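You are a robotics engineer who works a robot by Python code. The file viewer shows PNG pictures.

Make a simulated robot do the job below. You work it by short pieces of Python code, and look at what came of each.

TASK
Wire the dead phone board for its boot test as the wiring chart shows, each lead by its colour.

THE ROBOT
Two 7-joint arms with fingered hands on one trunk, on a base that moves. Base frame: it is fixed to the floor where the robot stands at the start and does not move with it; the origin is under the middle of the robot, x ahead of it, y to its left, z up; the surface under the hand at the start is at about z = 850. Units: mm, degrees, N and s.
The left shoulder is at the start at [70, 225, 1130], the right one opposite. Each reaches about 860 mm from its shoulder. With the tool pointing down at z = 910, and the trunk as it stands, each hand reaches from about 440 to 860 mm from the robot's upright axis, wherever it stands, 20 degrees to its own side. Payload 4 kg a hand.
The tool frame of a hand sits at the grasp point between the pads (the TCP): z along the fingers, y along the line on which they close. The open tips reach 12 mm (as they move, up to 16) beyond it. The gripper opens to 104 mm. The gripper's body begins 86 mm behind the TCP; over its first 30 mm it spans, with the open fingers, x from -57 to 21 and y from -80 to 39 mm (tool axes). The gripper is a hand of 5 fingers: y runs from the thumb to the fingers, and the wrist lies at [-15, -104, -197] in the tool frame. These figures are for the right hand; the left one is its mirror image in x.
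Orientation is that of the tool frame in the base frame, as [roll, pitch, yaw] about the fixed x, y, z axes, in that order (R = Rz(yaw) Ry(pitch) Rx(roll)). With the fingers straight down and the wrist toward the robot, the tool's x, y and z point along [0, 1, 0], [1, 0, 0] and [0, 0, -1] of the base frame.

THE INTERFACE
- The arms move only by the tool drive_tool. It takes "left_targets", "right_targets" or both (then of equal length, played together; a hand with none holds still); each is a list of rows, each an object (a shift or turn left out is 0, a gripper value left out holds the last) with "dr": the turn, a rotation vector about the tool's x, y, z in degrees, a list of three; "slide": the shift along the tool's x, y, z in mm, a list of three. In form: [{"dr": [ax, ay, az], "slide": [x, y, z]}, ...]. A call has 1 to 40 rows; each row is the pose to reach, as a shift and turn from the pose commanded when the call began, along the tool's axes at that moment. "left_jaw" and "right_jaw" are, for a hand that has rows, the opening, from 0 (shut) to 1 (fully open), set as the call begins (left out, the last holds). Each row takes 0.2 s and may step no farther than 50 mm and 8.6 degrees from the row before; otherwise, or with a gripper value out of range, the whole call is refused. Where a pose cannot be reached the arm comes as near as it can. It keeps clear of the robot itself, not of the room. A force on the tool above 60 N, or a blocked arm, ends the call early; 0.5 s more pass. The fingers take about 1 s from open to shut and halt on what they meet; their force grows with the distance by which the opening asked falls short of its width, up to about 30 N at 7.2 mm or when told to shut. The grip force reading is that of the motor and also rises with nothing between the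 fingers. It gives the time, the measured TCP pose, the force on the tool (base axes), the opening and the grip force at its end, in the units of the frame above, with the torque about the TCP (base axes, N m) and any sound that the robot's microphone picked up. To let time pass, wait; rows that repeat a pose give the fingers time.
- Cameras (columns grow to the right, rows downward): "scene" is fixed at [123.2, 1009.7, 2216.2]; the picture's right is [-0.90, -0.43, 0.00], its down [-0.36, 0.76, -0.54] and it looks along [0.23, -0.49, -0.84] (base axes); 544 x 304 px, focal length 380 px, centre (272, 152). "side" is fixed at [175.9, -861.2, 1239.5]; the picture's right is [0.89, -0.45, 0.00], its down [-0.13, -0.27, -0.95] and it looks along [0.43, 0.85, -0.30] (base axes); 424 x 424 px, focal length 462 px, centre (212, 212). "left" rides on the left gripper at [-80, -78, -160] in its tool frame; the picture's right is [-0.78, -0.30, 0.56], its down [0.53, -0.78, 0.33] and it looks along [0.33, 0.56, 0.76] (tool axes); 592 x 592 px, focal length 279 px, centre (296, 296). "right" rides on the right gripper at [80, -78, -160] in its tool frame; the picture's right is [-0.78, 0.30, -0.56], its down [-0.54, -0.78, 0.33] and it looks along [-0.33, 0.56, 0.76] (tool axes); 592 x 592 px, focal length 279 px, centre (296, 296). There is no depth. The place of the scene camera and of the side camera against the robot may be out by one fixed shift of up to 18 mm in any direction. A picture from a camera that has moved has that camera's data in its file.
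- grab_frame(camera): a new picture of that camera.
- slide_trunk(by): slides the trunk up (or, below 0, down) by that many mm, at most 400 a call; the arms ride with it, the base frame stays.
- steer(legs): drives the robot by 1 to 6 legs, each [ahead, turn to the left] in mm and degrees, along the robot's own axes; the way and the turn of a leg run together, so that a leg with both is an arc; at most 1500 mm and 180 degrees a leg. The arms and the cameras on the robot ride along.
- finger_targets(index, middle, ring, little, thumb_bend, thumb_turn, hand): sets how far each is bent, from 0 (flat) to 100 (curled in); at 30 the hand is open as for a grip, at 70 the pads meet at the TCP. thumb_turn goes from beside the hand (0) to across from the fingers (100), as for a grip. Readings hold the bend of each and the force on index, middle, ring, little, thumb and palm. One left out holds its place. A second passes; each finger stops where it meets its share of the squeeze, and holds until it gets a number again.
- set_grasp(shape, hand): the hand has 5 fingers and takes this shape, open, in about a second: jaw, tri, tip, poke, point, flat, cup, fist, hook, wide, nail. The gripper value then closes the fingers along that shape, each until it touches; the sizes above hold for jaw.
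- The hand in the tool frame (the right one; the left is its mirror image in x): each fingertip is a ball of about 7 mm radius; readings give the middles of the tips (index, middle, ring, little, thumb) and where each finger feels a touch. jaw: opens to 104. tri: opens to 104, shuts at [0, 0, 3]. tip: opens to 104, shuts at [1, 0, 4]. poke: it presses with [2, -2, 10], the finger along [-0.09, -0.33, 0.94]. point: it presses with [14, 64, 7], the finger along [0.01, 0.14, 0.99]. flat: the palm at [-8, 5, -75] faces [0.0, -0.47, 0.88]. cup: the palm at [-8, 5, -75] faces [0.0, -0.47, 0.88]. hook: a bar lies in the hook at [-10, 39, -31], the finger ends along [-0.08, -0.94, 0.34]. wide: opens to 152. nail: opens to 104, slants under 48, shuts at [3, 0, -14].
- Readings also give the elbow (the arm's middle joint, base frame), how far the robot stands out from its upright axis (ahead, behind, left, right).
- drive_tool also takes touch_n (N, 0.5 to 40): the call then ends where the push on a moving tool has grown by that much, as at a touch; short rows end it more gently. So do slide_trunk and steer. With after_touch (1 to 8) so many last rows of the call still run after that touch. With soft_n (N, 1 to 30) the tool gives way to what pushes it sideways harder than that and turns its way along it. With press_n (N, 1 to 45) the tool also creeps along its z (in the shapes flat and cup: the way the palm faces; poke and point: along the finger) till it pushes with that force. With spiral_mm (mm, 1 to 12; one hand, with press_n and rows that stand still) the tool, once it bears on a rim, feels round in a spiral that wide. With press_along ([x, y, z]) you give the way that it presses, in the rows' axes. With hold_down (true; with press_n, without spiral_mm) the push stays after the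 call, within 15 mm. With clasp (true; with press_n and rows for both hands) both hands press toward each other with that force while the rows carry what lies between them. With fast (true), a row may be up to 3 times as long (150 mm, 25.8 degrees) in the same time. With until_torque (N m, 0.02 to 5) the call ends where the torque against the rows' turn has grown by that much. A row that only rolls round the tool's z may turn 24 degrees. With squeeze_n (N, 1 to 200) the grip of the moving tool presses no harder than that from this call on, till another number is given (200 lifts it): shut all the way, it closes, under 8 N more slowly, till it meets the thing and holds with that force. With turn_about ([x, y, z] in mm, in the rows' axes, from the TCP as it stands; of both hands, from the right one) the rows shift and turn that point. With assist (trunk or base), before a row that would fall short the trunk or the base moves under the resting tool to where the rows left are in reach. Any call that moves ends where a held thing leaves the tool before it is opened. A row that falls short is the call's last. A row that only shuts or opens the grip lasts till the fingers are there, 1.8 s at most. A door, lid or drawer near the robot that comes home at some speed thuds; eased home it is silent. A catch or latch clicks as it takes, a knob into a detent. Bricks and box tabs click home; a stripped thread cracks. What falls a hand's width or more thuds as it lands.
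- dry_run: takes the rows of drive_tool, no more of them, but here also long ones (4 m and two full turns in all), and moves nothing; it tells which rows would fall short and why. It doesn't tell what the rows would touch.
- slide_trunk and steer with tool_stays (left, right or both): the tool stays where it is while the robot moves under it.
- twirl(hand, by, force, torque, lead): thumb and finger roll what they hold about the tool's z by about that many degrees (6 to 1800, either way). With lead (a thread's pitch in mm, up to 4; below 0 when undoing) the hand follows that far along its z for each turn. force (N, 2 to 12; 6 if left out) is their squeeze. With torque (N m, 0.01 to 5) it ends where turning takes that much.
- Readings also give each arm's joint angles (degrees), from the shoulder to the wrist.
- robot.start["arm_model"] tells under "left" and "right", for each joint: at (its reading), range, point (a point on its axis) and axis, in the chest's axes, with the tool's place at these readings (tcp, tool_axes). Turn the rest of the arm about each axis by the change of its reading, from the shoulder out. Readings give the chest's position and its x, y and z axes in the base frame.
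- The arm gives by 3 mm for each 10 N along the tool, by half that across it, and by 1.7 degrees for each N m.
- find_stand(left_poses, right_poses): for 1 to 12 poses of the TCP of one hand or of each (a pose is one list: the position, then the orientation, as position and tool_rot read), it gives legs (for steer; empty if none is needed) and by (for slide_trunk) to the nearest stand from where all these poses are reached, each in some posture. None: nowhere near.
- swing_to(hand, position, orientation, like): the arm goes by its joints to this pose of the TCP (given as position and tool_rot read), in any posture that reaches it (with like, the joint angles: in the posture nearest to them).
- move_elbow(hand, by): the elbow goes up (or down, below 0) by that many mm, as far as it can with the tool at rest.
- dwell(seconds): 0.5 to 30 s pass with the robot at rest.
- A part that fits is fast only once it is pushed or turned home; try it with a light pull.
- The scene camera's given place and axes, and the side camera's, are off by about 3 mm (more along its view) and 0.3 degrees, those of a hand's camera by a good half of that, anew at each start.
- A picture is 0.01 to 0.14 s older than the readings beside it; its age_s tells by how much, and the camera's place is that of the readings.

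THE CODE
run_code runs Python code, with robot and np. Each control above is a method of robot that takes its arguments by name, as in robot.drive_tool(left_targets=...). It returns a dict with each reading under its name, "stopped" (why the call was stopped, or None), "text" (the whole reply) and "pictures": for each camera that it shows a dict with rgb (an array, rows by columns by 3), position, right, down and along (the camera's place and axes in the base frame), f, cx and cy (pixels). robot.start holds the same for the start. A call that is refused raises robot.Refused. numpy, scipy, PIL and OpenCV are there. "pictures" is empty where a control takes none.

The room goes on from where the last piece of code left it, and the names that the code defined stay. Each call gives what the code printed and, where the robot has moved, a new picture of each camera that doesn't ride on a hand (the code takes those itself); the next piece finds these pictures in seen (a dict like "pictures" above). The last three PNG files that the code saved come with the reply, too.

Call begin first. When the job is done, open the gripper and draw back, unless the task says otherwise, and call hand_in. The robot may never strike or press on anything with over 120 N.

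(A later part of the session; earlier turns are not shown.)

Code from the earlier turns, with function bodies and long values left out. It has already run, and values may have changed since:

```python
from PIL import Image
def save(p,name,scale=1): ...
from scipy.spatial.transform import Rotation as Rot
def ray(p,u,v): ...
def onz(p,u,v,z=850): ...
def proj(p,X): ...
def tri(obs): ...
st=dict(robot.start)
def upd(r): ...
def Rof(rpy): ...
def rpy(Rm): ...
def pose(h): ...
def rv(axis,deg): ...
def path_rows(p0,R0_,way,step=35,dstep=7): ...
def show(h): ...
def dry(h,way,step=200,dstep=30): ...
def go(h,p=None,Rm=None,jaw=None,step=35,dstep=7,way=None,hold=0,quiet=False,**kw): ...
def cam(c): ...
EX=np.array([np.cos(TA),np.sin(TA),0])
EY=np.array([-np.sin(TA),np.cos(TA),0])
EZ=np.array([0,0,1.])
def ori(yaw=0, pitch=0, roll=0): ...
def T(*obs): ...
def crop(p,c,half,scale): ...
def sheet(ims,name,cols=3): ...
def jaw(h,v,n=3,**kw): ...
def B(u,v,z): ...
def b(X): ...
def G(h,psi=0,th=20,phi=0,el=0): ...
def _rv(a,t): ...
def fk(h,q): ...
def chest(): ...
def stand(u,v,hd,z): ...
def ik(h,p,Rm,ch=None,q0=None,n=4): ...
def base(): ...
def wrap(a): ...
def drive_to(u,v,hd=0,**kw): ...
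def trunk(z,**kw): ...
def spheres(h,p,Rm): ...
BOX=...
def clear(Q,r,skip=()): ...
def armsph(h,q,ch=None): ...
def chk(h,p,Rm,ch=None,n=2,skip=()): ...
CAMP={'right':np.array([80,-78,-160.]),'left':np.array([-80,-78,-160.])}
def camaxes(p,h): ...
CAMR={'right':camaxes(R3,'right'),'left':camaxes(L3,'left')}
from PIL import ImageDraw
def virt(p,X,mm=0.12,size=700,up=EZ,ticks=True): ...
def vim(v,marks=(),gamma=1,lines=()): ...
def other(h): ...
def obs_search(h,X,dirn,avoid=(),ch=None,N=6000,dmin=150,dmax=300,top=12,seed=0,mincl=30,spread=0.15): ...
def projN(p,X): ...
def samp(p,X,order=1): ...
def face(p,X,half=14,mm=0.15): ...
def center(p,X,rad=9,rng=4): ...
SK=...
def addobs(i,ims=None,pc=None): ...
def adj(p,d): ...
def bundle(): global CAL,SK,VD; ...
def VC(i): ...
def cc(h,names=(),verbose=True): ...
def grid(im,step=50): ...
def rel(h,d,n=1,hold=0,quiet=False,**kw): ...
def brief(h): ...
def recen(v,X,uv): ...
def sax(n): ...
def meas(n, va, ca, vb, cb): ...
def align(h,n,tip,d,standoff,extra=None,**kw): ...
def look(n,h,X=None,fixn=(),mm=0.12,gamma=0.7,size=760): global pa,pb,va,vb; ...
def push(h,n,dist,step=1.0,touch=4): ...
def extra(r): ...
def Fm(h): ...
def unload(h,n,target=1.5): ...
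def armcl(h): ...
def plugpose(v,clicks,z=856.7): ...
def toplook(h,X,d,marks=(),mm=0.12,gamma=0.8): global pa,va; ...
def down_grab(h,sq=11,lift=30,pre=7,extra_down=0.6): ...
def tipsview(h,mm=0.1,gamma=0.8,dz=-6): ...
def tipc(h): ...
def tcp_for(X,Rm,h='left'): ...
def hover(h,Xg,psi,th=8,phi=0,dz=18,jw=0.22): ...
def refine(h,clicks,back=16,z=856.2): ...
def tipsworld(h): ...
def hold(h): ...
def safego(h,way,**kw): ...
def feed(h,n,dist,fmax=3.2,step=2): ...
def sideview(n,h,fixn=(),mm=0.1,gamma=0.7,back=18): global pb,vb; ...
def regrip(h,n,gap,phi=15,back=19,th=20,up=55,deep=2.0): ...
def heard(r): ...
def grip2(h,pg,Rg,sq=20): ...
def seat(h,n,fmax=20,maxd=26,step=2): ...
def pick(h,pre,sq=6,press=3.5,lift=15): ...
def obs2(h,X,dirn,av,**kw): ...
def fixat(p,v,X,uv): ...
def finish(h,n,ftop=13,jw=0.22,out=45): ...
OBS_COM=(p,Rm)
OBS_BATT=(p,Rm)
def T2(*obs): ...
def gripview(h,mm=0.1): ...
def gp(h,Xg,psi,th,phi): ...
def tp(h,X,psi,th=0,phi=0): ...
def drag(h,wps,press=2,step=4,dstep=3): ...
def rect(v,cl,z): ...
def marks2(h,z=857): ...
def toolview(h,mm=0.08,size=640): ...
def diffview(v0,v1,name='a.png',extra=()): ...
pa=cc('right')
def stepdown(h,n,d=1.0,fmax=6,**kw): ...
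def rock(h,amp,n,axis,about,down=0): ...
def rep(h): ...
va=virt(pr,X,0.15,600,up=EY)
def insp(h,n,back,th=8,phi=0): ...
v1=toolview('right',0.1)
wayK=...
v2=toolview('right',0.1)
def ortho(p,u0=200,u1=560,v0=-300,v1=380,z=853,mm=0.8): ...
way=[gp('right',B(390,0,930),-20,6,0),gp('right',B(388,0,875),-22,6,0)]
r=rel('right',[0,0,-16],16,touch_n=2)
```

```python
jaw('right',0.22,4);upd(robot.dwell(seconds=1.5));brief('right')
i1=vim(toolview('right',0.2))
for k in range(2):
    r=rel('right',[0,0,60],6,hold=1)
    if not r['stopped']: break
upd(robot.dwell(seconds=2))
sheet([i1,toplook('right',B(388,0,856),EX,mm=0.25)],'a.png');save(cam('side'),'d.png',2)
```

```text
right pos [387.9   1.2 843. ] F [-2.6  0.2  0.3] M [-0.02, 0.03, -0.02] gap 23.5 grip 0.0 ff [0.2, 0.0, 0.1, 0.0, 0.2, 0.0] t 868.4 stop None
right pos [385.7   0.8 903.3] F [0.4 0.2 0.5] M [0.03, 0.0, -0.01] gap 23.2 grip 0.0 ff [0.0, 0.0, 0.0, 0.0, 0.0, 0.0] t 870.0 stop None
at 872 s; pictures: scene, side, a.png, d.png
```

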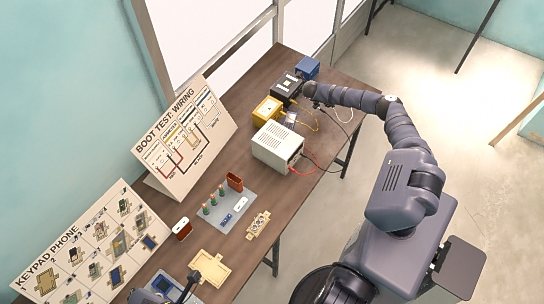

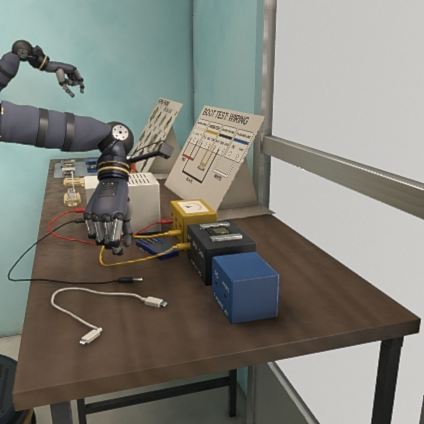

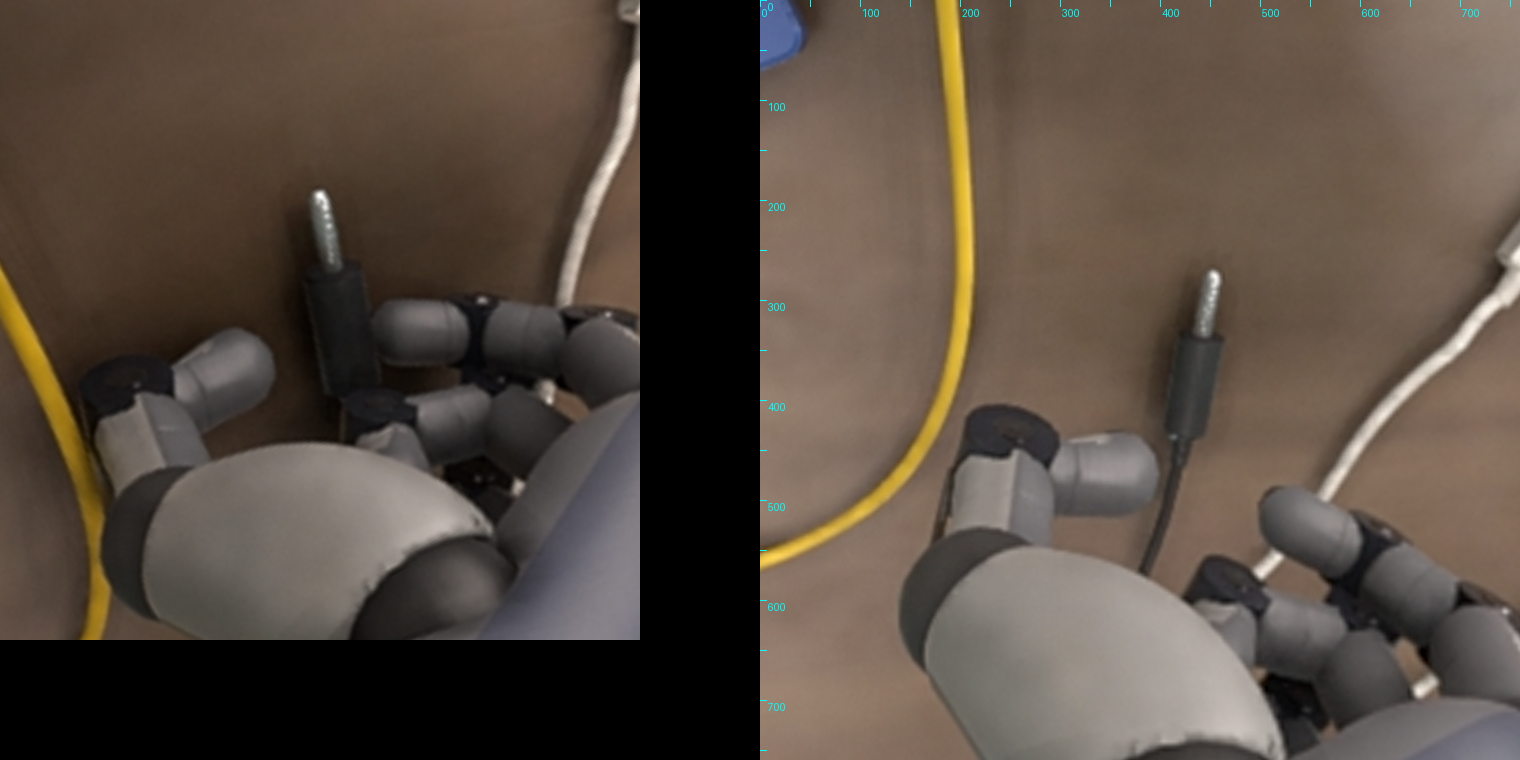

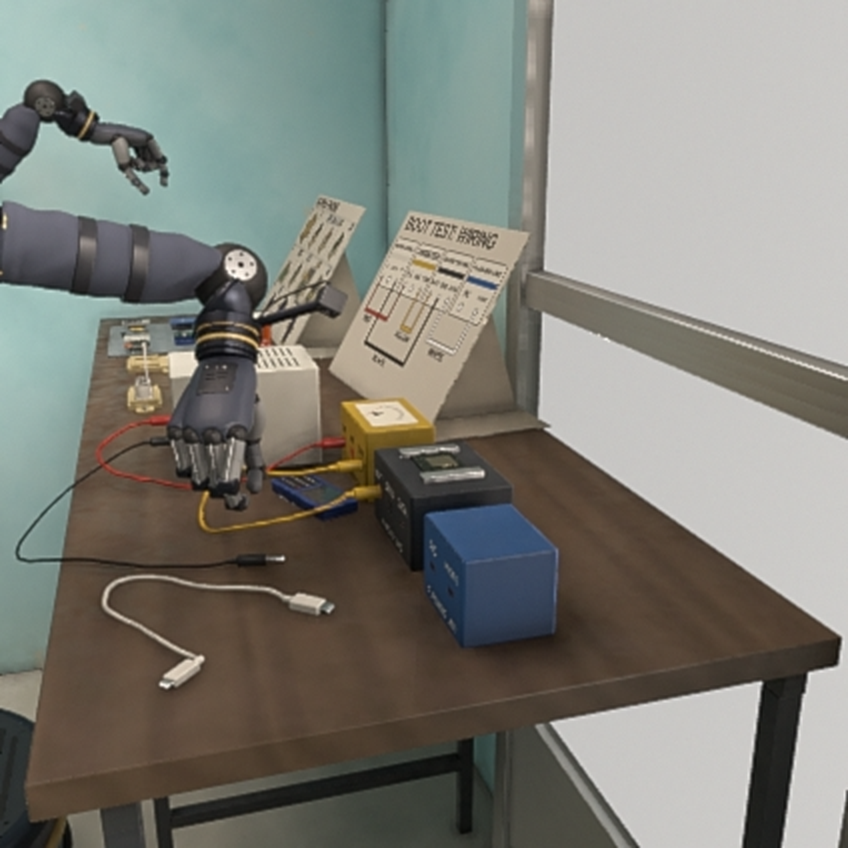

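```python
safego('right',[(B(380,30,1050),G('right',20,8,-5)),(B(380,200,1100),G('right',70,10,-10))],step=30,dstep=6)
sc=cam('scene')
for nm,c_ in dict(woodfoot=(1228,362),darkfoot=(1140,182),tealL=(1295,335),tealB=(1358,366),leg=(857,445),leg2=(918,85)).items(): print(nm,b(onz(sc,c_[0]/2.5,c_[1]/2.5,0)))
print(b(sc['position']),b(cam('side')['position']))
print([ (b(o[0]),np.array(rpy(o[1]))) for o in (OBS_BATT,OBS_COM)])
save(sc,'s.png',2.5);save(cam('right'),'r.png',1.3)
```

```text
right pos [407.3, 134.5, 1097.5] rot [169.8, -9.4, 62.4] F [0.1, -0.6, -0.7] gap 23.2 grip 0.1 ff [0.0, 0.0, 0.1, 0.0, 0.0, 0.0] q [60.9, 81.4, -61.5, 121.4, 47.3, -61.8, 70.6] elb [-16.1, 23.5, 1260.4] t 875.8 stop None
   err [-0.7  0.7 -2.5] 0.5
   armcl (260.4, 'supply', 4)
woodfoot [ -453.6 -1087.8     0. ]
darkfoot [   -1.  -1620.2     0. ]
tealL [ -581.1 -1291.      0. ]
tealB [ -756.4 -1283.6     0. ]
leg [ 269.8 -255.5    0. ]
leg2 [  796.7 -1626.5     0. ]
[ -46.9 1016.1 2216.2] [ 317.1 -819.8 1239.5]
[(array([ 552.7, -106.5,  981.2]), array([134.2,  25. , 145. ])), (array([562.8, -63.4, 981.2]), array([132. ,  29.6, 141.8]))]
at 876 s; pictures: scene, side, s.png, r.png
```

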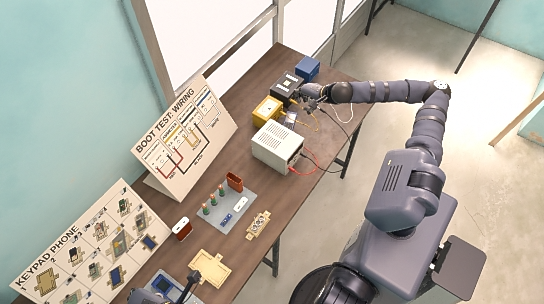

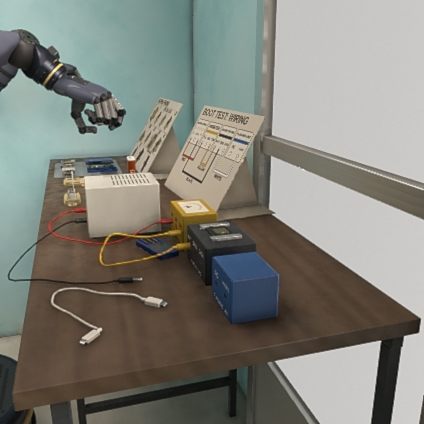

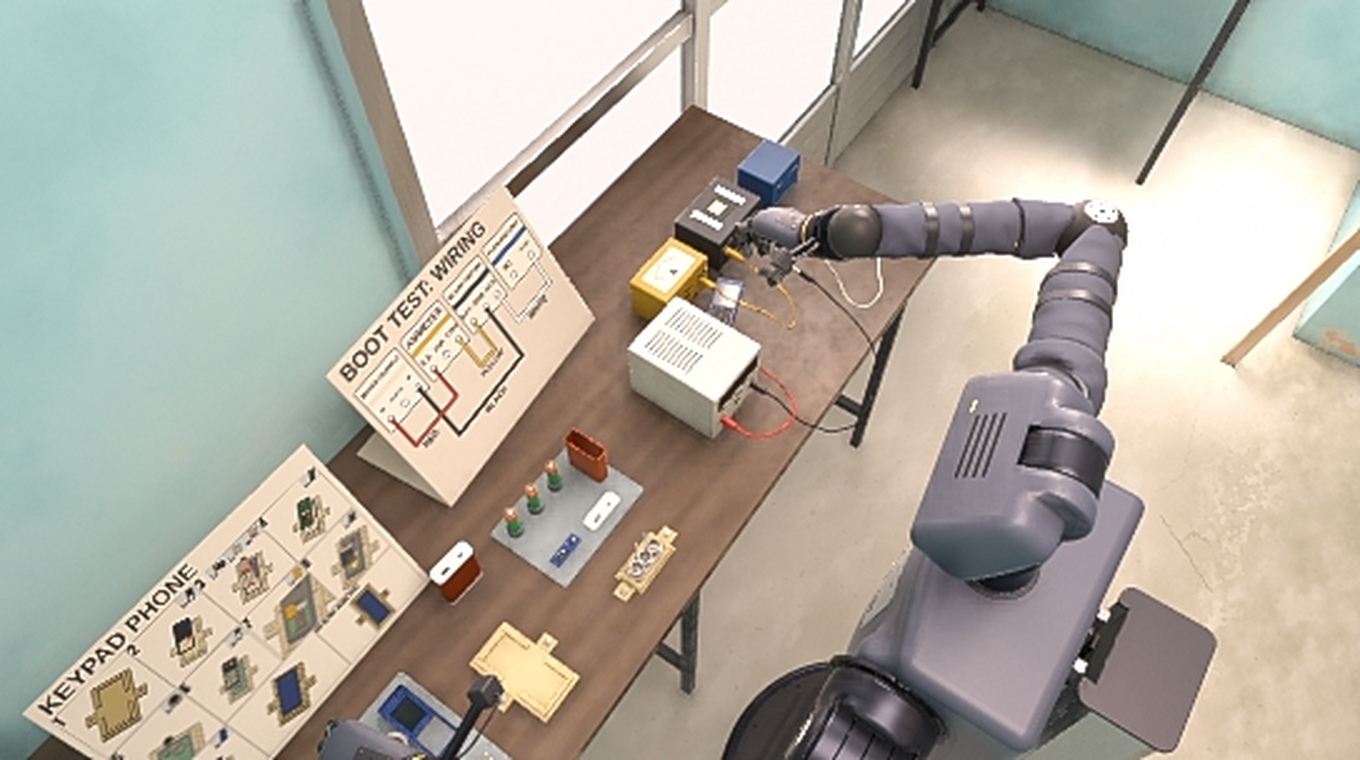

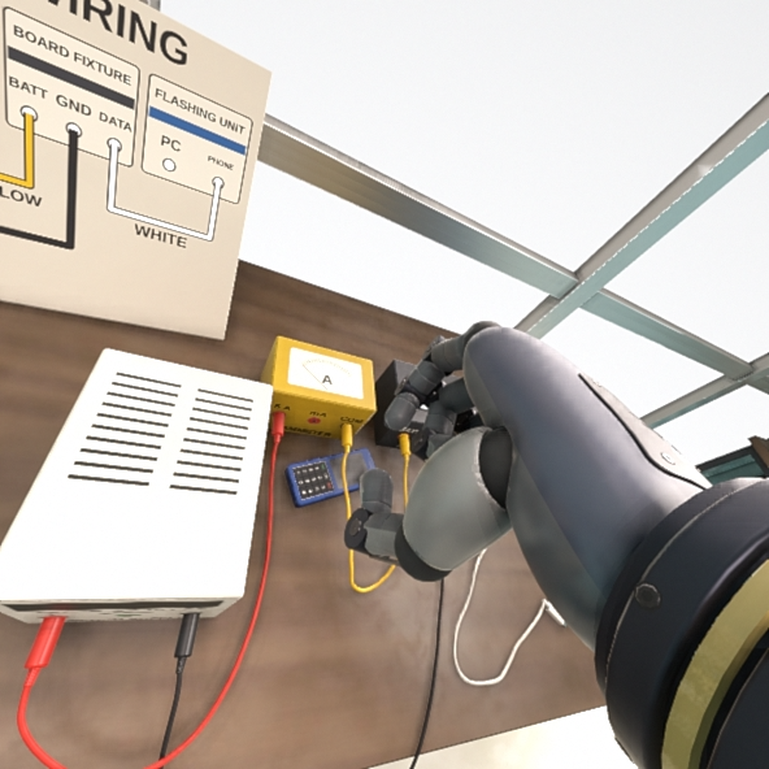

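```python
BOX['post']=([-520,-1150,0],[-420,-1050,2000])
for s in [(-130,-430,0,1300),(-130,-480,0,1300),(-110,-500,0,1290)]:
    ch=stand(*s);print(s)
    for nm,P_ in dict(pick=gp('left',B(415,-110,856),-27,5,0),corner=gp('left',B(525,-115,931),-45,5,0),corner2=gp('left',B(525,-208,931),-135,0,0),st=insp('left','PHONE',70),ins=insp('left','PHONE',16),pickC=gp('left',B(312,-180,856),-135,5,0)).items():
        k=chk('left',*P_,ch,skip=('table',));print('  ',nm,k[0]['q'],k[0]['err'],k[0]['margin'],k[2],k[4])
ch=stand(-130,-480,0,1300)
X=SK['PHONE']-EX*12
c=obs_search('right',X,B(-0.4,-0.9,0.15),avoid=[insp('left','PHONE',70),insp('left','PHONE',16)],ch=ch,dmin=150,dmax=280,N=12000,spread=0.1)
```

```text
(-130, -430, 0, 1300)
   pick [ 13.  12. -10.  91. -19. -86.  72.] 0.0 29 (82.2, 'fix', 8) (111.8, 'table', 2)
   corner [ 55.  40. -67.  78.  28. -74.  88.] 0.0 41 (-1.0, 'fix', 11) (156.6, 'flash', 4)
   corner2 [ 52.  35. -52.  65.  75. -55. -31.] 0.0 58 (-2.4, 'flash', 0) (148.3, 'fix', 4)
   st [  28.   -3.  -11.   75.  -36. -101.   96.] 0.0 14 (58.8, 'flash', 7) (127.9, 'table', 1)
   ins [ 40.   1. -19.  57. -25. -97. 104.] 0.0 18 (5.3, 'flash', 6) (115.5, 'flash', 4)
   pickC [ 17.  59. -45. 102.  71. -40. -19.] 0.0 42 (146.2, 'flash', 15) (135.7, 'table', 4)
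(-130, -480, 0, 1300)
   pick [ 13.  16.  -6.  90. -15. -83.  69.] 0.0 32 (82.2, 'fix', 8) (116.2, 'table', 2)
   corner [ 52.  43. -61.  76.  28. -71.  81.] 0.0 44 (-1.0, 'fix', 11) (157.4, 'flash', 4)
   corner2 [ 50.  37. -48.  61.  78. -57. -39.] 0.0 58 (-2.4, 'flash', 0) (138.8, 'flash', 4)
   st [ 27.  -1.  -5.  77. -36. -97.  91.] 0.0 18 (58.8, 'flash', 7) (126.3, 'table', 1)
   ins [ 38.   2. -12.  59. -29. -94.  98.] 0.0 21 (5.3, 'flash', 6) (119.3, 'flash', 4)
   pickC [ 10.  60. -34.  98.  80. -43. -32.] 0.0 46 (146.2, 'flash', 15) (137.4, 'table', 4)
(-110, -500, 0, 1290)
   pick [ 10.  17.  -1.  95. -14. -83.  65.] 0.0 32 (82.2, 'fix', 8) (112.2, 'table', 2)
   corner [ 51.  49. -62.  81.  30. -71.  82.] 0.0 44 (-1.0, 'fix', 11) (153.2, 'flash', 4)
   corner2 [ 48.  42. -47.  67.  80. -58. -38.] 0.0 57 (-2.4, 'flash', 0) (140.3, 'flash', 4)
   st [ 23.  -1.  -1.  84. -38. -98.  85.] 0.0 17 (58.8, 'flash', 7) (109.7, 'table', 1)
   ins [ 33.   1.  -5.  68. -34. -95.  91.] 0.0 20 (5.3, 'flash', 6) (114.9, 'table', 0)
   pickC [  4.  65. -31. 101.  85. -41. -35.] 0.0 43 (146.2, 'flash', 15) (132.5, 'table', 4)
at 876 s; pictures: none, as the robot has not moved
```

```python
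def obsinfo(h,p,Rm,X,avoid=(),ch=None):
    C=p+Rm@CAMP[h];t=CAMR[h].T@Rm.T@(X-C);d=b(C-X);k=chk(h,p,Rm,ch)
    Q,r=spheres(h,p,Rm);cl=[]
    for a in avoid:
        kk=ik(other(h),*a,ch,q0=np.array(st[other(h)+'_joint angles']),n=2)
        for AQ,AR in (spheres(other(h),*a),armsph(other(h),kk['q'],ch)): cl.append(round((np.linalg.norm(Q[:,None]-AQ[None],axis=2)-r[:,None]-AR[None]).min()))
    print('cam',b(C),'d',np.linalg.norm(d).round(),'offface',np.degrees(np.arctan2(-d[0],-d[1])).round(),'elev',np.degrees(np.arcsin(d[2]/np.linalg.norm(d))).round(),'px',(279*t[:2]/t[2]).round(),k,cl)
av=[insp('left','PHONE',70),insp('left','PHONE',16)]
obsinfo('right',OBS_BATT[0]+B(0,-228,0),OBS_BATT[1],X,av,ch)
obsinfo('right',OBS_BATT[0]+B(0,-228,-40),OBS_BATT[1],X,av,ch)
import time;t0=time.time()
c=obs_search('right',X,B(-0.35,-0.9,0.2),avoid=av,ch=ch,dmin=170,dmax=330,N=15000,spread=0.15,top=25,mincl=25)
print(time.time()-t0)
```

```text
cam [ 393.5 -446.1  997.7] d 307.0 offface 24.0 elev 21.0 px [-161.  -40.] ({'q': array([ 56.,   5., -73.,  49., -18.,  19.,  46.]), 'err': 0.0, 'margin': 28, 'elb': array([ 218., -715., 1121.]), 'wr': array([ 449., -522., 1044.])}, 'hand', (118.3, 'flash', 4), 'arm', (255.7, 'table', 4)) [42, 45, 10, 4]
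cam [ 393.5 -446.1  957.7] d 295.0 offface 24.0 elev 14.0 px [-124.  -60.] ({'q': array([ 54.,   1., -74.,  39.,  -9.,  25.,  35.]), 'err': 0.0, 'margin': 24, 'elb': array([ 212., -691., 1113.]), 'wr': array([ 449., -522., 1004.])}, 'hand', (92.4, 'table', 0), 'arm', (231.4, 'table', 4)) [60, 61, 31, 26]
12.316827058792114
at 876 s; pictures: none, as the robot has not moved
```

```python
OBS_PH=(OBS_BATT[0]+B(0,-245,-60),OBS_BATT[1]);obsinfo('right',*OBS_PH,X,av,ch)
u0,v0_,_,_=base()
wl=[(B(u0+490,v0_+230,1120),G('left',-85,10,-12))]
print(chk('left',*wl[0]));safego('left',wl,step=30,dstep=6)
print(st['stands out'])
r=upd(robot.steer(legs=[[0,89],[-700,0]]));print(np.array(base()),r['stopped'])
save(cam('scene'),'s.png',2.5)
```

```text
cam [ 393.5 -463.1  937.7] d 306.0 offface 23.0 elev 9.0 px [-107.  -78.] ({'q': array([ 53.,   1., -73.,  35.,  -9.,  29.,  32.]), 'err': 0.0, 'margin': 24, 'elb': array([ 207., -691., 1106.]), 'wr': array([ 449., -539.,  984.])}, 'hand', (87.6, 'table', 4), 'arm', (239.0, 'table', 4)) [80, 82, 55, 51]
({'q': array([ 71.,  71., -68., 136.,  45., -71.,  76.]), 'err': 0.1, 'margin': 8, 'elb': array([  36., 1104., 1251.]), 'wr': array([ 193.,  838., 1286.])}, 'hand', (213.3, 'pbank', 4), 'arm', (167.1, 'lwall', 0))
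left pos [467.5, 733.5, 1120.9] rot [167.6, 9.7, 83.4] F [0.5, 0.9, 0.0] gap 23.9 grip 0.1 ff [0.0, 0.0, 0.0, 0.0, 0.1, 0.0] q [28.1, 42.4, -12.9, 136.0, 35.4, -95.7, 47.0] elb [219.2, 991.7, 1074.7] t 877.9 stop None
   err [ 0.  -0.6  0.9] 0.3
   armcl (209.5, 'table', 0)
[584.0, 270.0, 522.0, 619.0]
[-166.1 -126.5   89.  1284.7] None
at 886 s; pictures: scene, side, s.png
```

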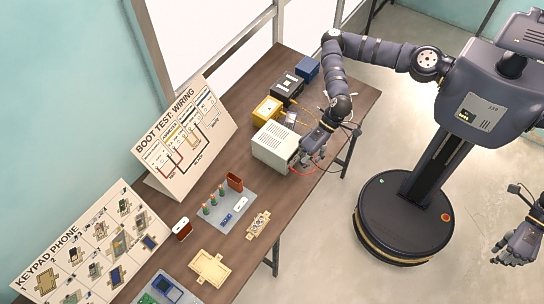

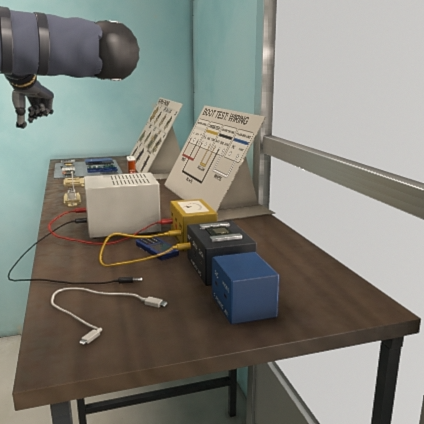

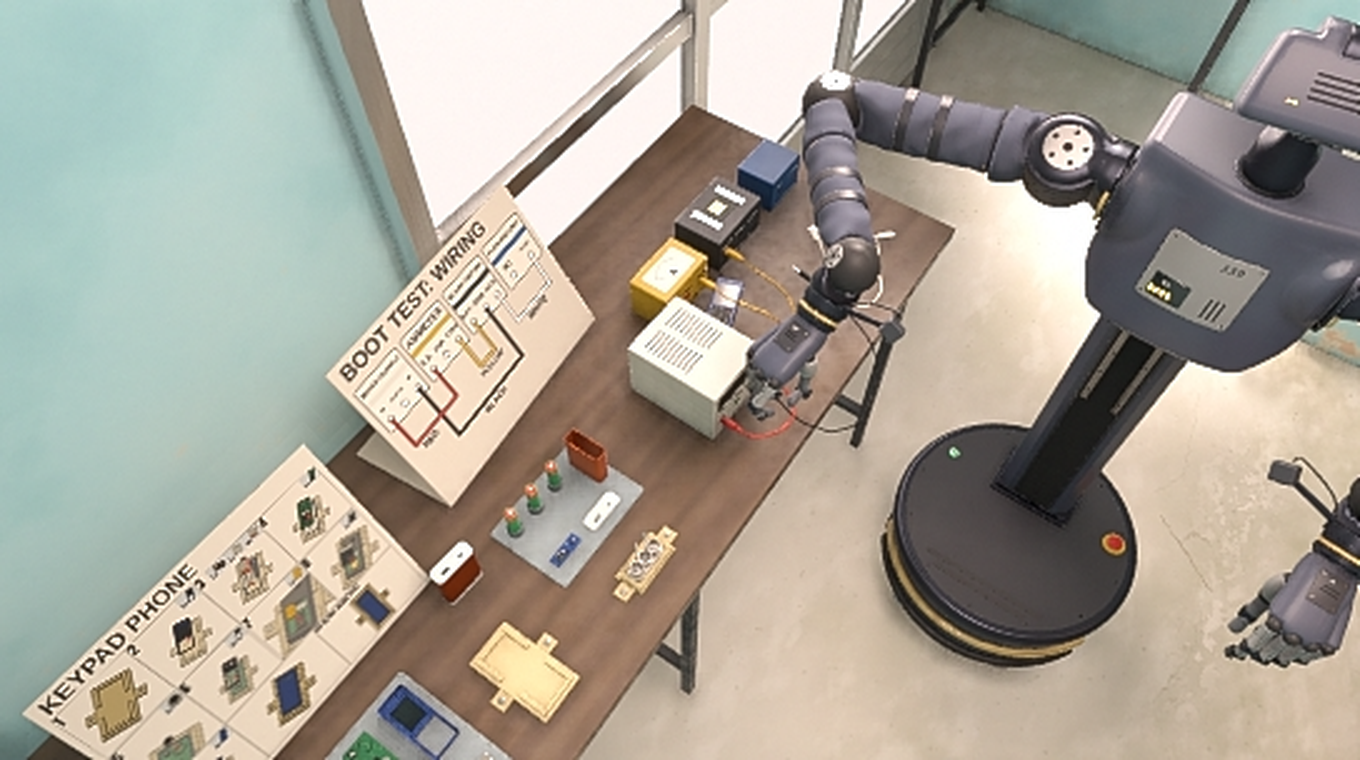

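```python
upd(robot.move_elbow(hand='right',by=-180));show('right');print(armcl('right'),st['stands out'])
u0,v0_,h0,_=base();d_=(v0_+480)/np.sin(np.radians(h0))
r=upd(robot.steer(legs=[[-float(d_),0],[0,-float(h0)]]));print(np.array(base()),r['stopped'])
u0,v0_,h0,_=base()
r=upd(robot.steer(legs=[[float(-125-u0),0]]));print(np.array(base()),r['stopped'])
upd(robot.set_grasp(shape='nail',hand='left'));jaw('left',0.27,3);show('left');show('right')
print(dry('right',[(B(480,-620,1050),Rot.from_matrix([pose('right')[1],OBS_PH[1]]).mean().as_matrix()),(OBS_PH[0]+B(0,-60,30),OBS_PH[1]),OBS_PH]))
```

```text
right pos [278.4, 356.3, 1097.4] rot [169.8, -9.5, 151.2] F [0.3, -1.0, 0.0] gap 23.2 grip 0.1 ff [0.0, 0.0, 0.1, 0.1, 0.1, 0.0] q [18.8, 47.0, 2.7, 121.2, 35.2, -88.1, 40.3] elb [304.9, -27.0, 1076.7] t 887.9 stop None
(160.1, 'table', 0) [584.0, 270.0, 522.0, 546.0]
[-171.9 -478.2    0.1 1283.5] None
[-126.3 -477.9    0.2 1284.1] None
left pos [317.8, -304.3, 1121.6] rot [167.6, 9.8, 83.4] F [-1.0, 0.5, -0.3] gap 28.0 grip 0.0 ff [0.1, 0.1, 0.0, 0.0, 0.1, 0.1] q [27.8, 42.4, -12.8, 136.0, 35.5, -95.5, 46.9] elb [70.3, -46.2, 1073.0] t 898.4 stop None
right pos [260.3, -904.5, 1097.9] rot [169.7, -9.6, 62.4] F [0.8, -0.5, 0.2] gap 23.2 grip 0.1 ff [0.1, 0.0, 0.0, 0.0, 0.1, 0.0] q [18.7, 47.1, 2.6, 121.2, 35.2, -88.1, 40.4] elb [-120.5, -938.2, 1083.0] t 898.4 stop None
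every row is in reach
right fingertips at the last pose, as now bent (base frame): [[478.0, -429.0, 940.0], [460.0, -465.0, 952.0], [466.0, -480.0, 961.0], [471.0, -488.0, 968.0], [470.0, -458.0, 915.0]]
at 898 s; pictures: scene, side
```

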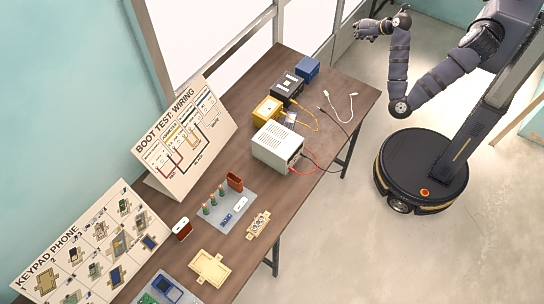

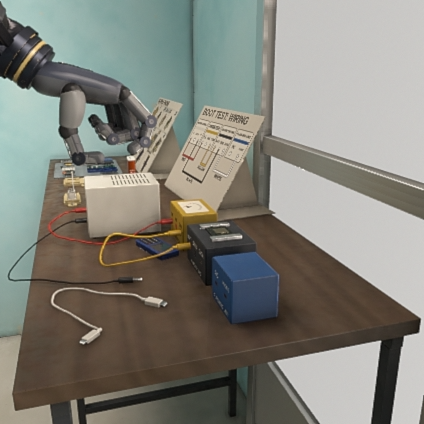

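```python
safego('right',[(B(480,-660,1050),Rot.from_matrix([pose('right')[1],OBS_PH[1]]).mean().as_matrix()),(OBS_PH[0]+B(0,-90,30),OBS_PH[1])],step=25,dstep=6,hold=1)
way=[gp('left',B(440,-150,1050),-55,6,0),gp('left',B(450,-130,990),-27,5,0)]
for w in way: print(chk('left',*w))
safego('left',way,step=25,dstep=6,hold=1)
im=toplook('left',B(418,-112,858),EX,mm=0.15)
vc=virt(pa,B(562,-162,927),0.2,760,up=EX)
sheet([im,grid(vim(vc,gamma=0.8,marks=[B(602,-211,927),B(522,-211,927),B(522,-112,927),B(602,-112,927)]))],'a.png');save(cam('right'),'r.png',1.3)
```

```text
right pos [470.4, -527.9, 950.8] rot [134.0, 24.8, 145.0] F [0.4, 0.6, 0.0] gap 23.2 grip 0.1 ff [0.1, 0.1, 0.1, 0.1, 0.0, 0.1] q [39.4, 10.9, -38.1, 59.0, 112.6, -36.7, -110.1] elb [36.7, -769.6, 1042.7] t 903.2 stop None
   err [-0.9 -0.5 -0.4] 0.3
   armcl (331.2, 'table', 4)
({'q': array([ 69.,  62., -74., 110.,  44., -81.,  86.]), 'err': 0.0, 'margin': 34, 'elb': array([ 104.,   30., 1228.]), 'wr': array([ 333., -180., 1230.])}, 'hand', (118.4, 'flash', 4), 'arm', (303.9, 'flash', 4))
({'q': array([ 69.,  53., -82.,  99.,  40., -92., 112.]), 'err': 0.1, 'margin': 23, 'elb': array([ 144.,   -1., 1210.]), 'wr': array([ 373., -208., 1170.])}, 'hand', (71.8, 'flash', 4), 'arm', (232.5, 'flash', 4))
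left pos [421.1, -200.8, 973.4] rot [179.8, 5.1, 143.5] F [-0.3, 0.0, 0.7] gap 28.1 grip 0.2 ff [0.1, 0.0, 0.0, 0.1, 0.0, 0.0] q [31.4, 29.8, -21.8, 99.0, 2.0, -105.9, 76.4] elb [92.1, -111.5, 1047.4] t 906.0 stop None
   err [ 0.3  1.5 -1.8] 0.3
   armcl (153.5, 'table', 0)
at 906 s; pictures: scene, side, a.png, r.png
```

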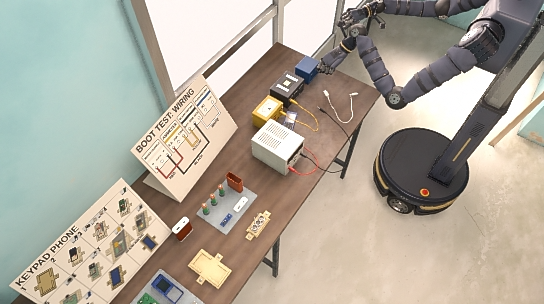

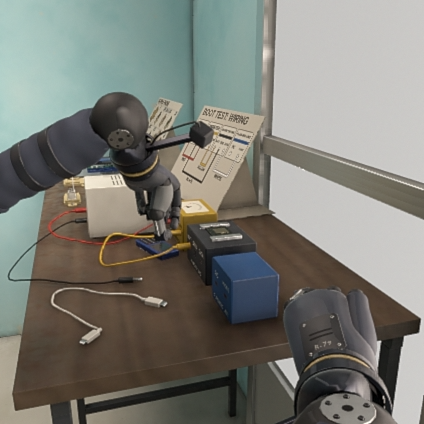

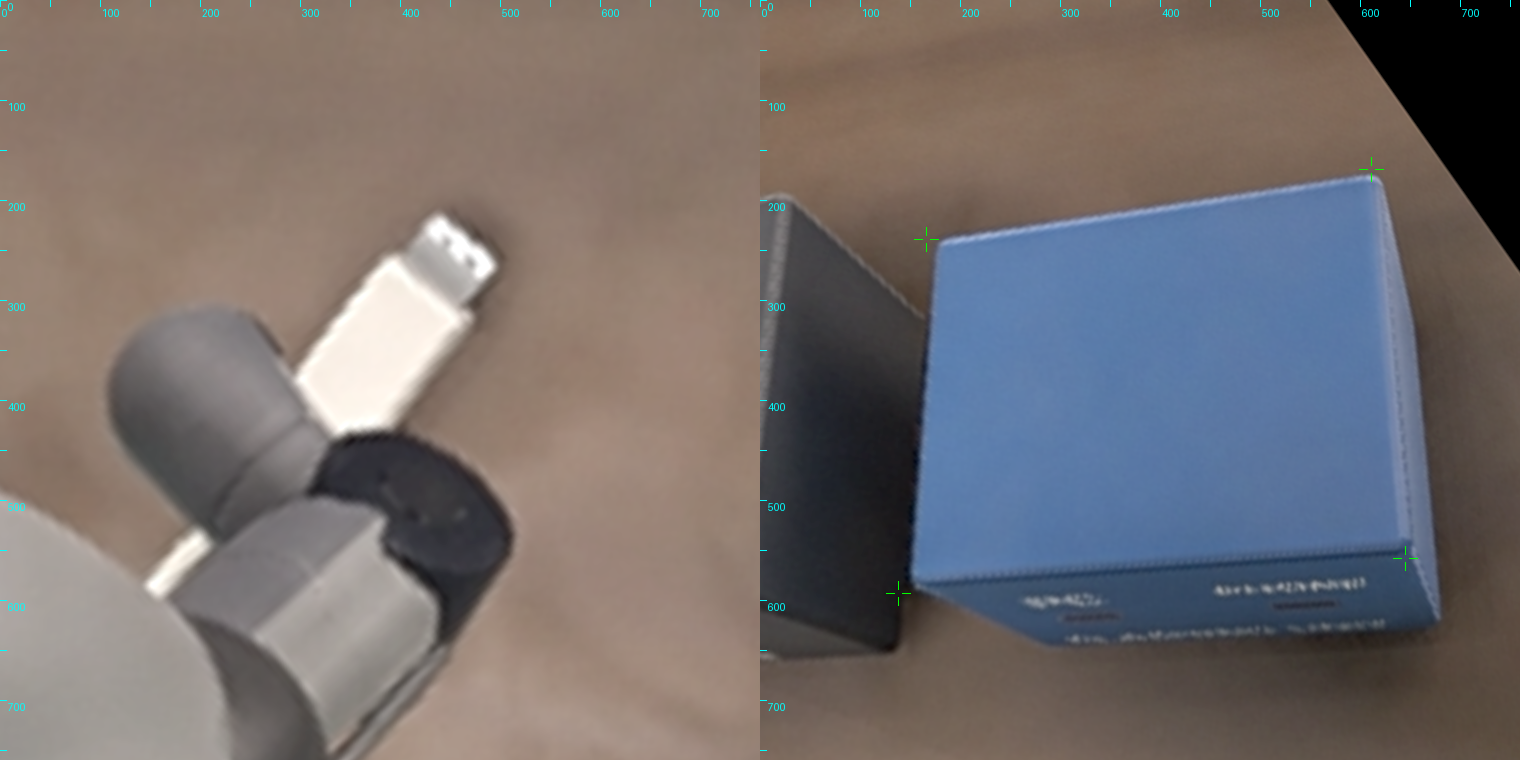

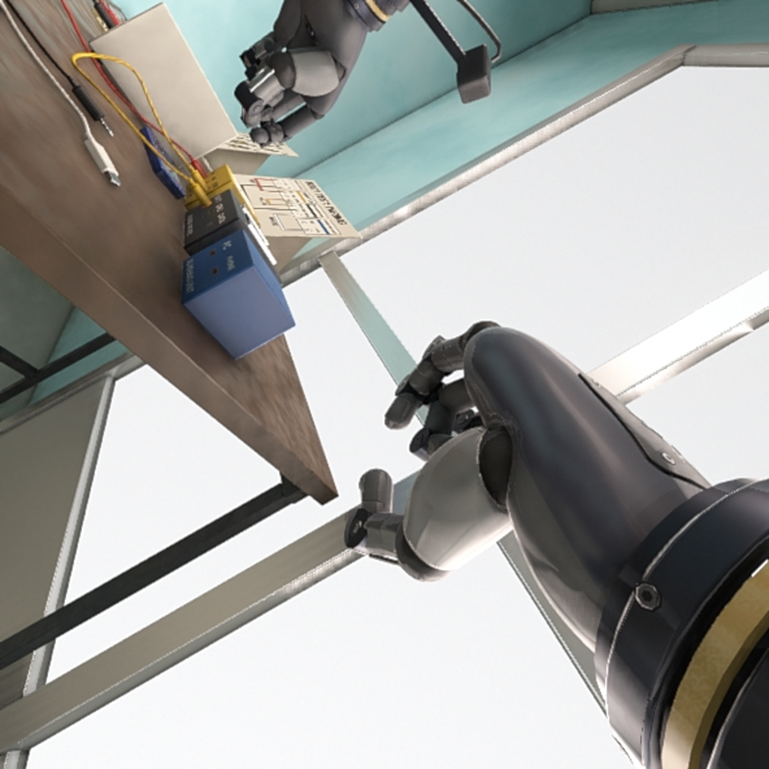

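```python
vr=virt(cc('right'),B(562,-200,910),0.2,760)
FC=[onz(vc,*c_,927) for c_ in [(621,175),(651,549),(151,587),(177,241)]];print([b(x) for x in FC])
d=np.array([onz(va,*c_,858) for c_ in [(394,252),(472,316),(295,378),(392,428)]]);print([b(x) for x in d])
fr=(d[0]+d[1])/2;dA=(d[0]-d[2]+d[1]-d[3]);dA/=np.linalg.norm(dA);psiA=np.degrees(np.arctan2(b(dA)[1],b(dA)[0]));print(psiA,b(fr))
Xg=fr-dA*17;Xg[2]=856.2
upd(robot.move_elbow(hand='left',by=60))
hover('left',Xg,psiA,6,0,dz=70,jw=0.27);hover('left',Xg,psiA,6,0,dz=18,jw=0.27);show('left');print(armcl('left'))
im=toplook('left',Xg,dA,mm=0.12,marks=marks2('left'))
sheet([im,grid(vim(vr,gamma=0.8,marks=FC))],'a.png')
```

```text
[array([ 600.3, -212.7,  927. ]), array([ 523.6, -212.1,  927. ]), array([ 523.2, -114.6,  927. ]), array([ 601.1, -114.7,  927. ])]
[array([ 437.3, -114.3,  858. ]), array([ 428.4, -126.6,  858. ]), array([417.3, -98.1, 858. ]), array([ 410.7, -114. ,  858. ])]
-37.44231749172968 [ 432.9 -120.5  858. ]
left pos [ 418.3 -111.7  912.4] F [ 0.5  0.3 -0.2] M [-0.01, -0.01, 0.0] gap 28.1 grip 0.1 ff [0.0, 0.0, 0.1, 0.0, 0.0, 0.0] t 909.1 stop None
left pos [ 419.3 -107.1  859. ] F [0.1 0.4 0.5] M [-0.02, -0.03, 0.0] gap 28.1 grip 0.0 ff [0.0, 0.0, 0.0, 0.1, 0.0, 0.0] t 910.7 stop None
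left pos [395.6, -175.5, 859.0] rot [-180.0, 6.0, 133.0] F [0.2, 0.4, 0.5] gap 28.1 grip 0.0 ff [0.0, 0.0, 0.0, 0.1, 0.0, 0.0] q [27.7, 48.9, -45.2, 96.9, 16.1, -79.5, 93.1] elb [58.1, -23.0, 1088.3] t 910.7 stop None
(151.9, 'table', 4)
at 911 s; pictures: scene, side, a.png
```

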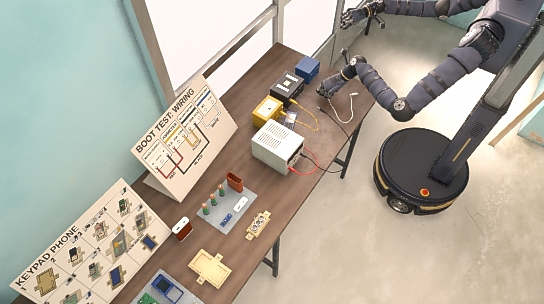

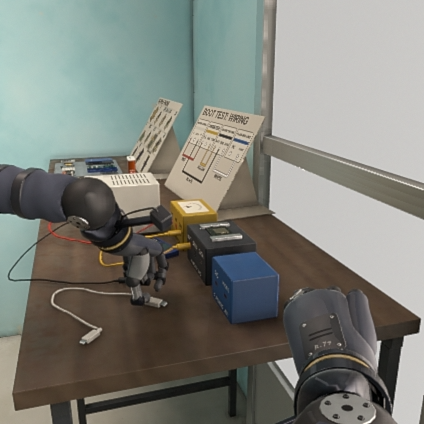

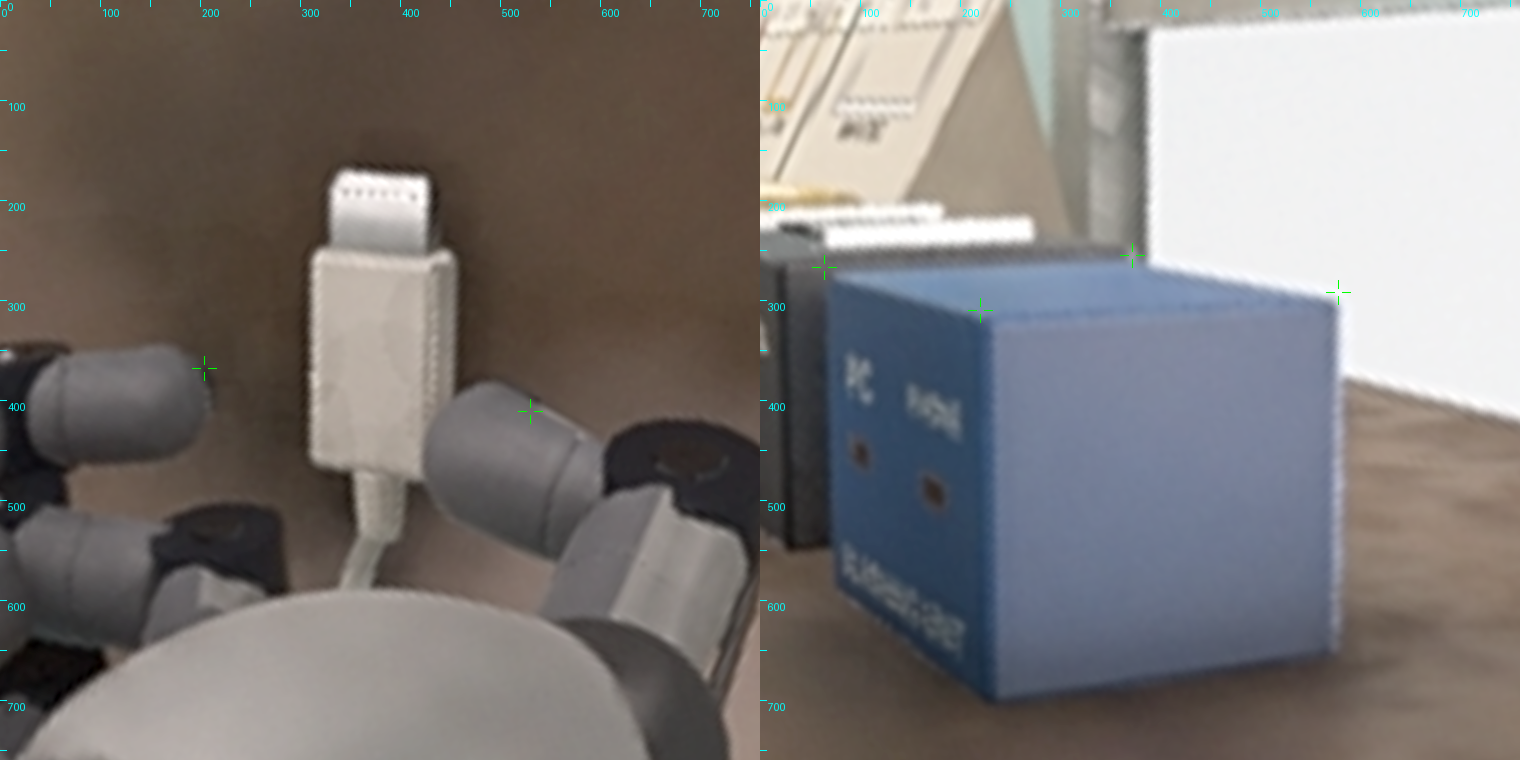

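```python
Xs,dA,psiA=rect(va,[(435,258),(428,480),(310,464),(311,247)],858)
Xg=Xs-dA*3;Xg[2]=856.2
p0,R0_=pose('left');dd=tcp_for(Xg,R0_,'left')-p0;dd[2]=0;print(b(dd));rel('left',dd,1,hold=1,quiet=True)
pick('left',9,sq=5,press=3.5,lift=15)
Xc=B(601,-213,926);dg=B(1,-1,0)/np.sqrt(2)
way=[gp('left',B(450,-130,930),-40,6,0),gp('left',B(510,-160,965),-45,6,0),gp('left',Xc-dg*12+EZ*30,-45,6,0)]
for w in way: print(chk('left',*w))
print(dry('left',way))
vim(toolview('left')).save('a.png')
```

```text
centre [ 421.5 -111.2  858. ] psi -38.6 len 27.3 wid 15.8
[-1.2 -1.5  0. ]
left pos [ 417.3 -109.9  843. ] F [-0.6 -0.6  0.9] M [0.01, 0.05, 0.02] gap 28.1 grip 0.1 ff [0.0, 0.0, 0.1, 0.0, 0.7, 0.1] t 914.6 stop stopped in row 10 (left hand): the force on the tool changed by as much as was asked; the commanded pose now lies on the row's line, as far along as the tool got
   touch [None, None, None, None, [2.4, -24.0, -8.1]]
left pos [ 417.6 -109.7  842.9] F [-0.7  0.3  4.1] M [-0.02, 0.01, 0.03] gap 28.1 grip 0.0 ff [1.6, 0.0, 0.1, 0.0, 2.8, 0.1] t 915.7 stop None
   touch [[-4.5, 19.5, -6.9], None, None, None, [1.5, -24.2, -6.4]]
left pos [ 417.5 -110.   842.7] F [-0.1 -0.6  3.3] M [0.06, -0.06, -0.03] gap 11.3 grip 4.8 ff [8.7, 0.0, 0.0, 0.1, 6.3, 0.0] t 917.2 stop None
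   gap 11.3 grip 4.8 ff 8.7 6.3 [-2.4, 11.2, -14.1] [-3.8, -14.2, -14.3] [[-2.6, 9.4, -12.5], None, None, None, [-2.2, -8.6, -15.8]]
left pos [ 418.3 -110.2  856.8] F [-0.5  0.3  0.6] M [0.01, 0.01, 0.02] gap 10.6 grip 4.9 ff [5.1, 0.0, 0.1, 0.0, 4.9, 0.0] t 918.2 stop None
   gap 10.6 grip 4.9 ff 5.1 4.9 [-2.7, 11.7, -13.5] [-3.3, -13.8, -14.8] [[-3.2, 7.1, -12.6], None, None, None, [-3.7, -8.3, -14.8]]
({'q': array([ 52.,  53., -70.,  97.,  29., -80., 100.]), 'err': 0.0, 'margin': 35, 'elb': array([ 113.,    2., 1161.]), 'wr': array([ 355., -186., 1110.])}, 'hand', (49.2, 'flash', 6), 'arm', (192.4, 'flash', 4))
({'q': array([ 63.,  46., -75.,  87.,  35., -77.,  92.]), 'err': 0.0, 'margin': 38, 'elb': array([ 160.,  -27., 1180.]), 'wr': array([ 410., -208., 1145.])}, 'hand', (11.9, 'flash', 4), 'arm', (189.1, 'flash', 4))
({'q': array([ 65.,  28., -71.,  62.,  32., -73.,  84.]), 'err': 0.0, 'margin': 42, 'elb': array([ 217., -112., 1165.]), 'wr': array([ 493., -252., 1136.])}, 'hand', (2.8, 'flash', 4), 'arm', (159.0, 'flash', 4))
every row is in reach
left fingertips at the last pose, as now bent (base frame): [[559.0, -294.0, 955.0], [537.0, -289.0, 997.0], [525.0, -277.0, 1003.0], [518.0, -267.0, 1006.0], [537.0, -308.0, 957.0]]
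at 918 s; pictures: scene, side, a.png
```

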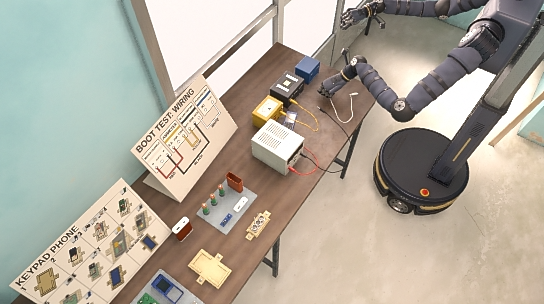

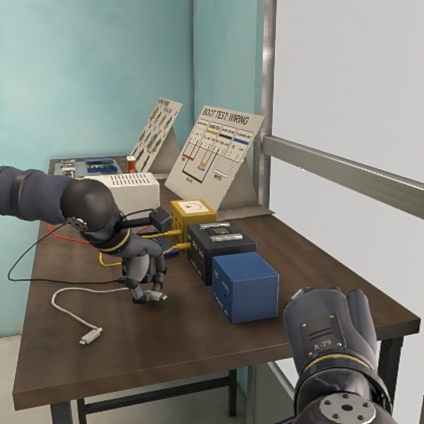

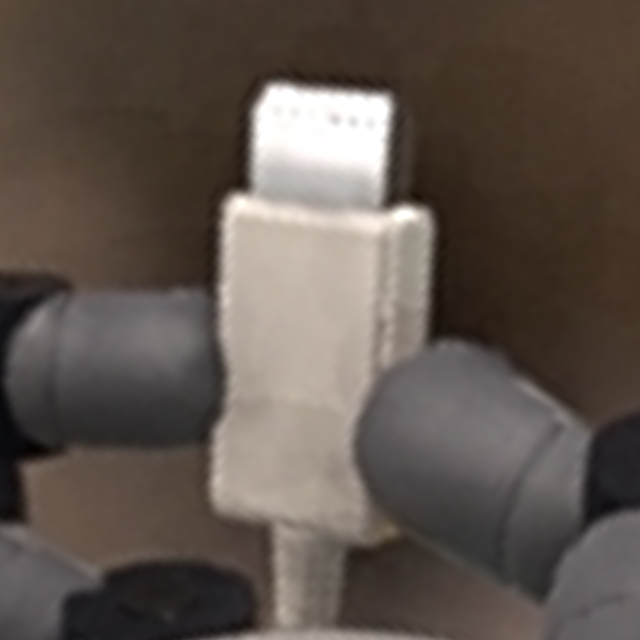

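```python
safego('left',way,step=15,dstep=4,hold=1);rep('left')
pa=cc('left');va=virt(pa,Xc,0.12,700,up=dg);pb=cc('right');vb=virt(pb,Xc+EZ*15,0.15,700)
sheet([grid(vim(va,marks=[Xc])),grid(vim(vb,marks=[Xc]))],'a.png');save(cam('side'),'d.png',2)
```

```text
left pos [547.9, -299.3, 940.5] rot [180.0, 5.9, 125.2] F [-0.9, -0.8, 0.0] gap 11.3 grip 4.6 ff [5.6, 0.1, 0.0, 0.0, 5.2, 0.0] q [55.2, 23.4, -48.2, 62.8, 16.7, -78.3, 73.9] elb [179.5, -168.4, 1116.3] t 922.5 stop None
   err [-1.5  0.1 -0.7] 0.2
   armcl (163.0, 'flash', 4)
[ 590.1 -203.7  940.5] [-0.1  0.3  3.5] 11.3 [5.6, 0.1, 0.0, 0.0, 5.2, 0.0] [-2.6, 7.0, -13.4] [-1.9, -8.5, -15.6] [-2.7, 12.2, -13.3] [-2.3, -14.6, -15.5]
at 922 s; pictures: scene, side, a.png, d.png
```

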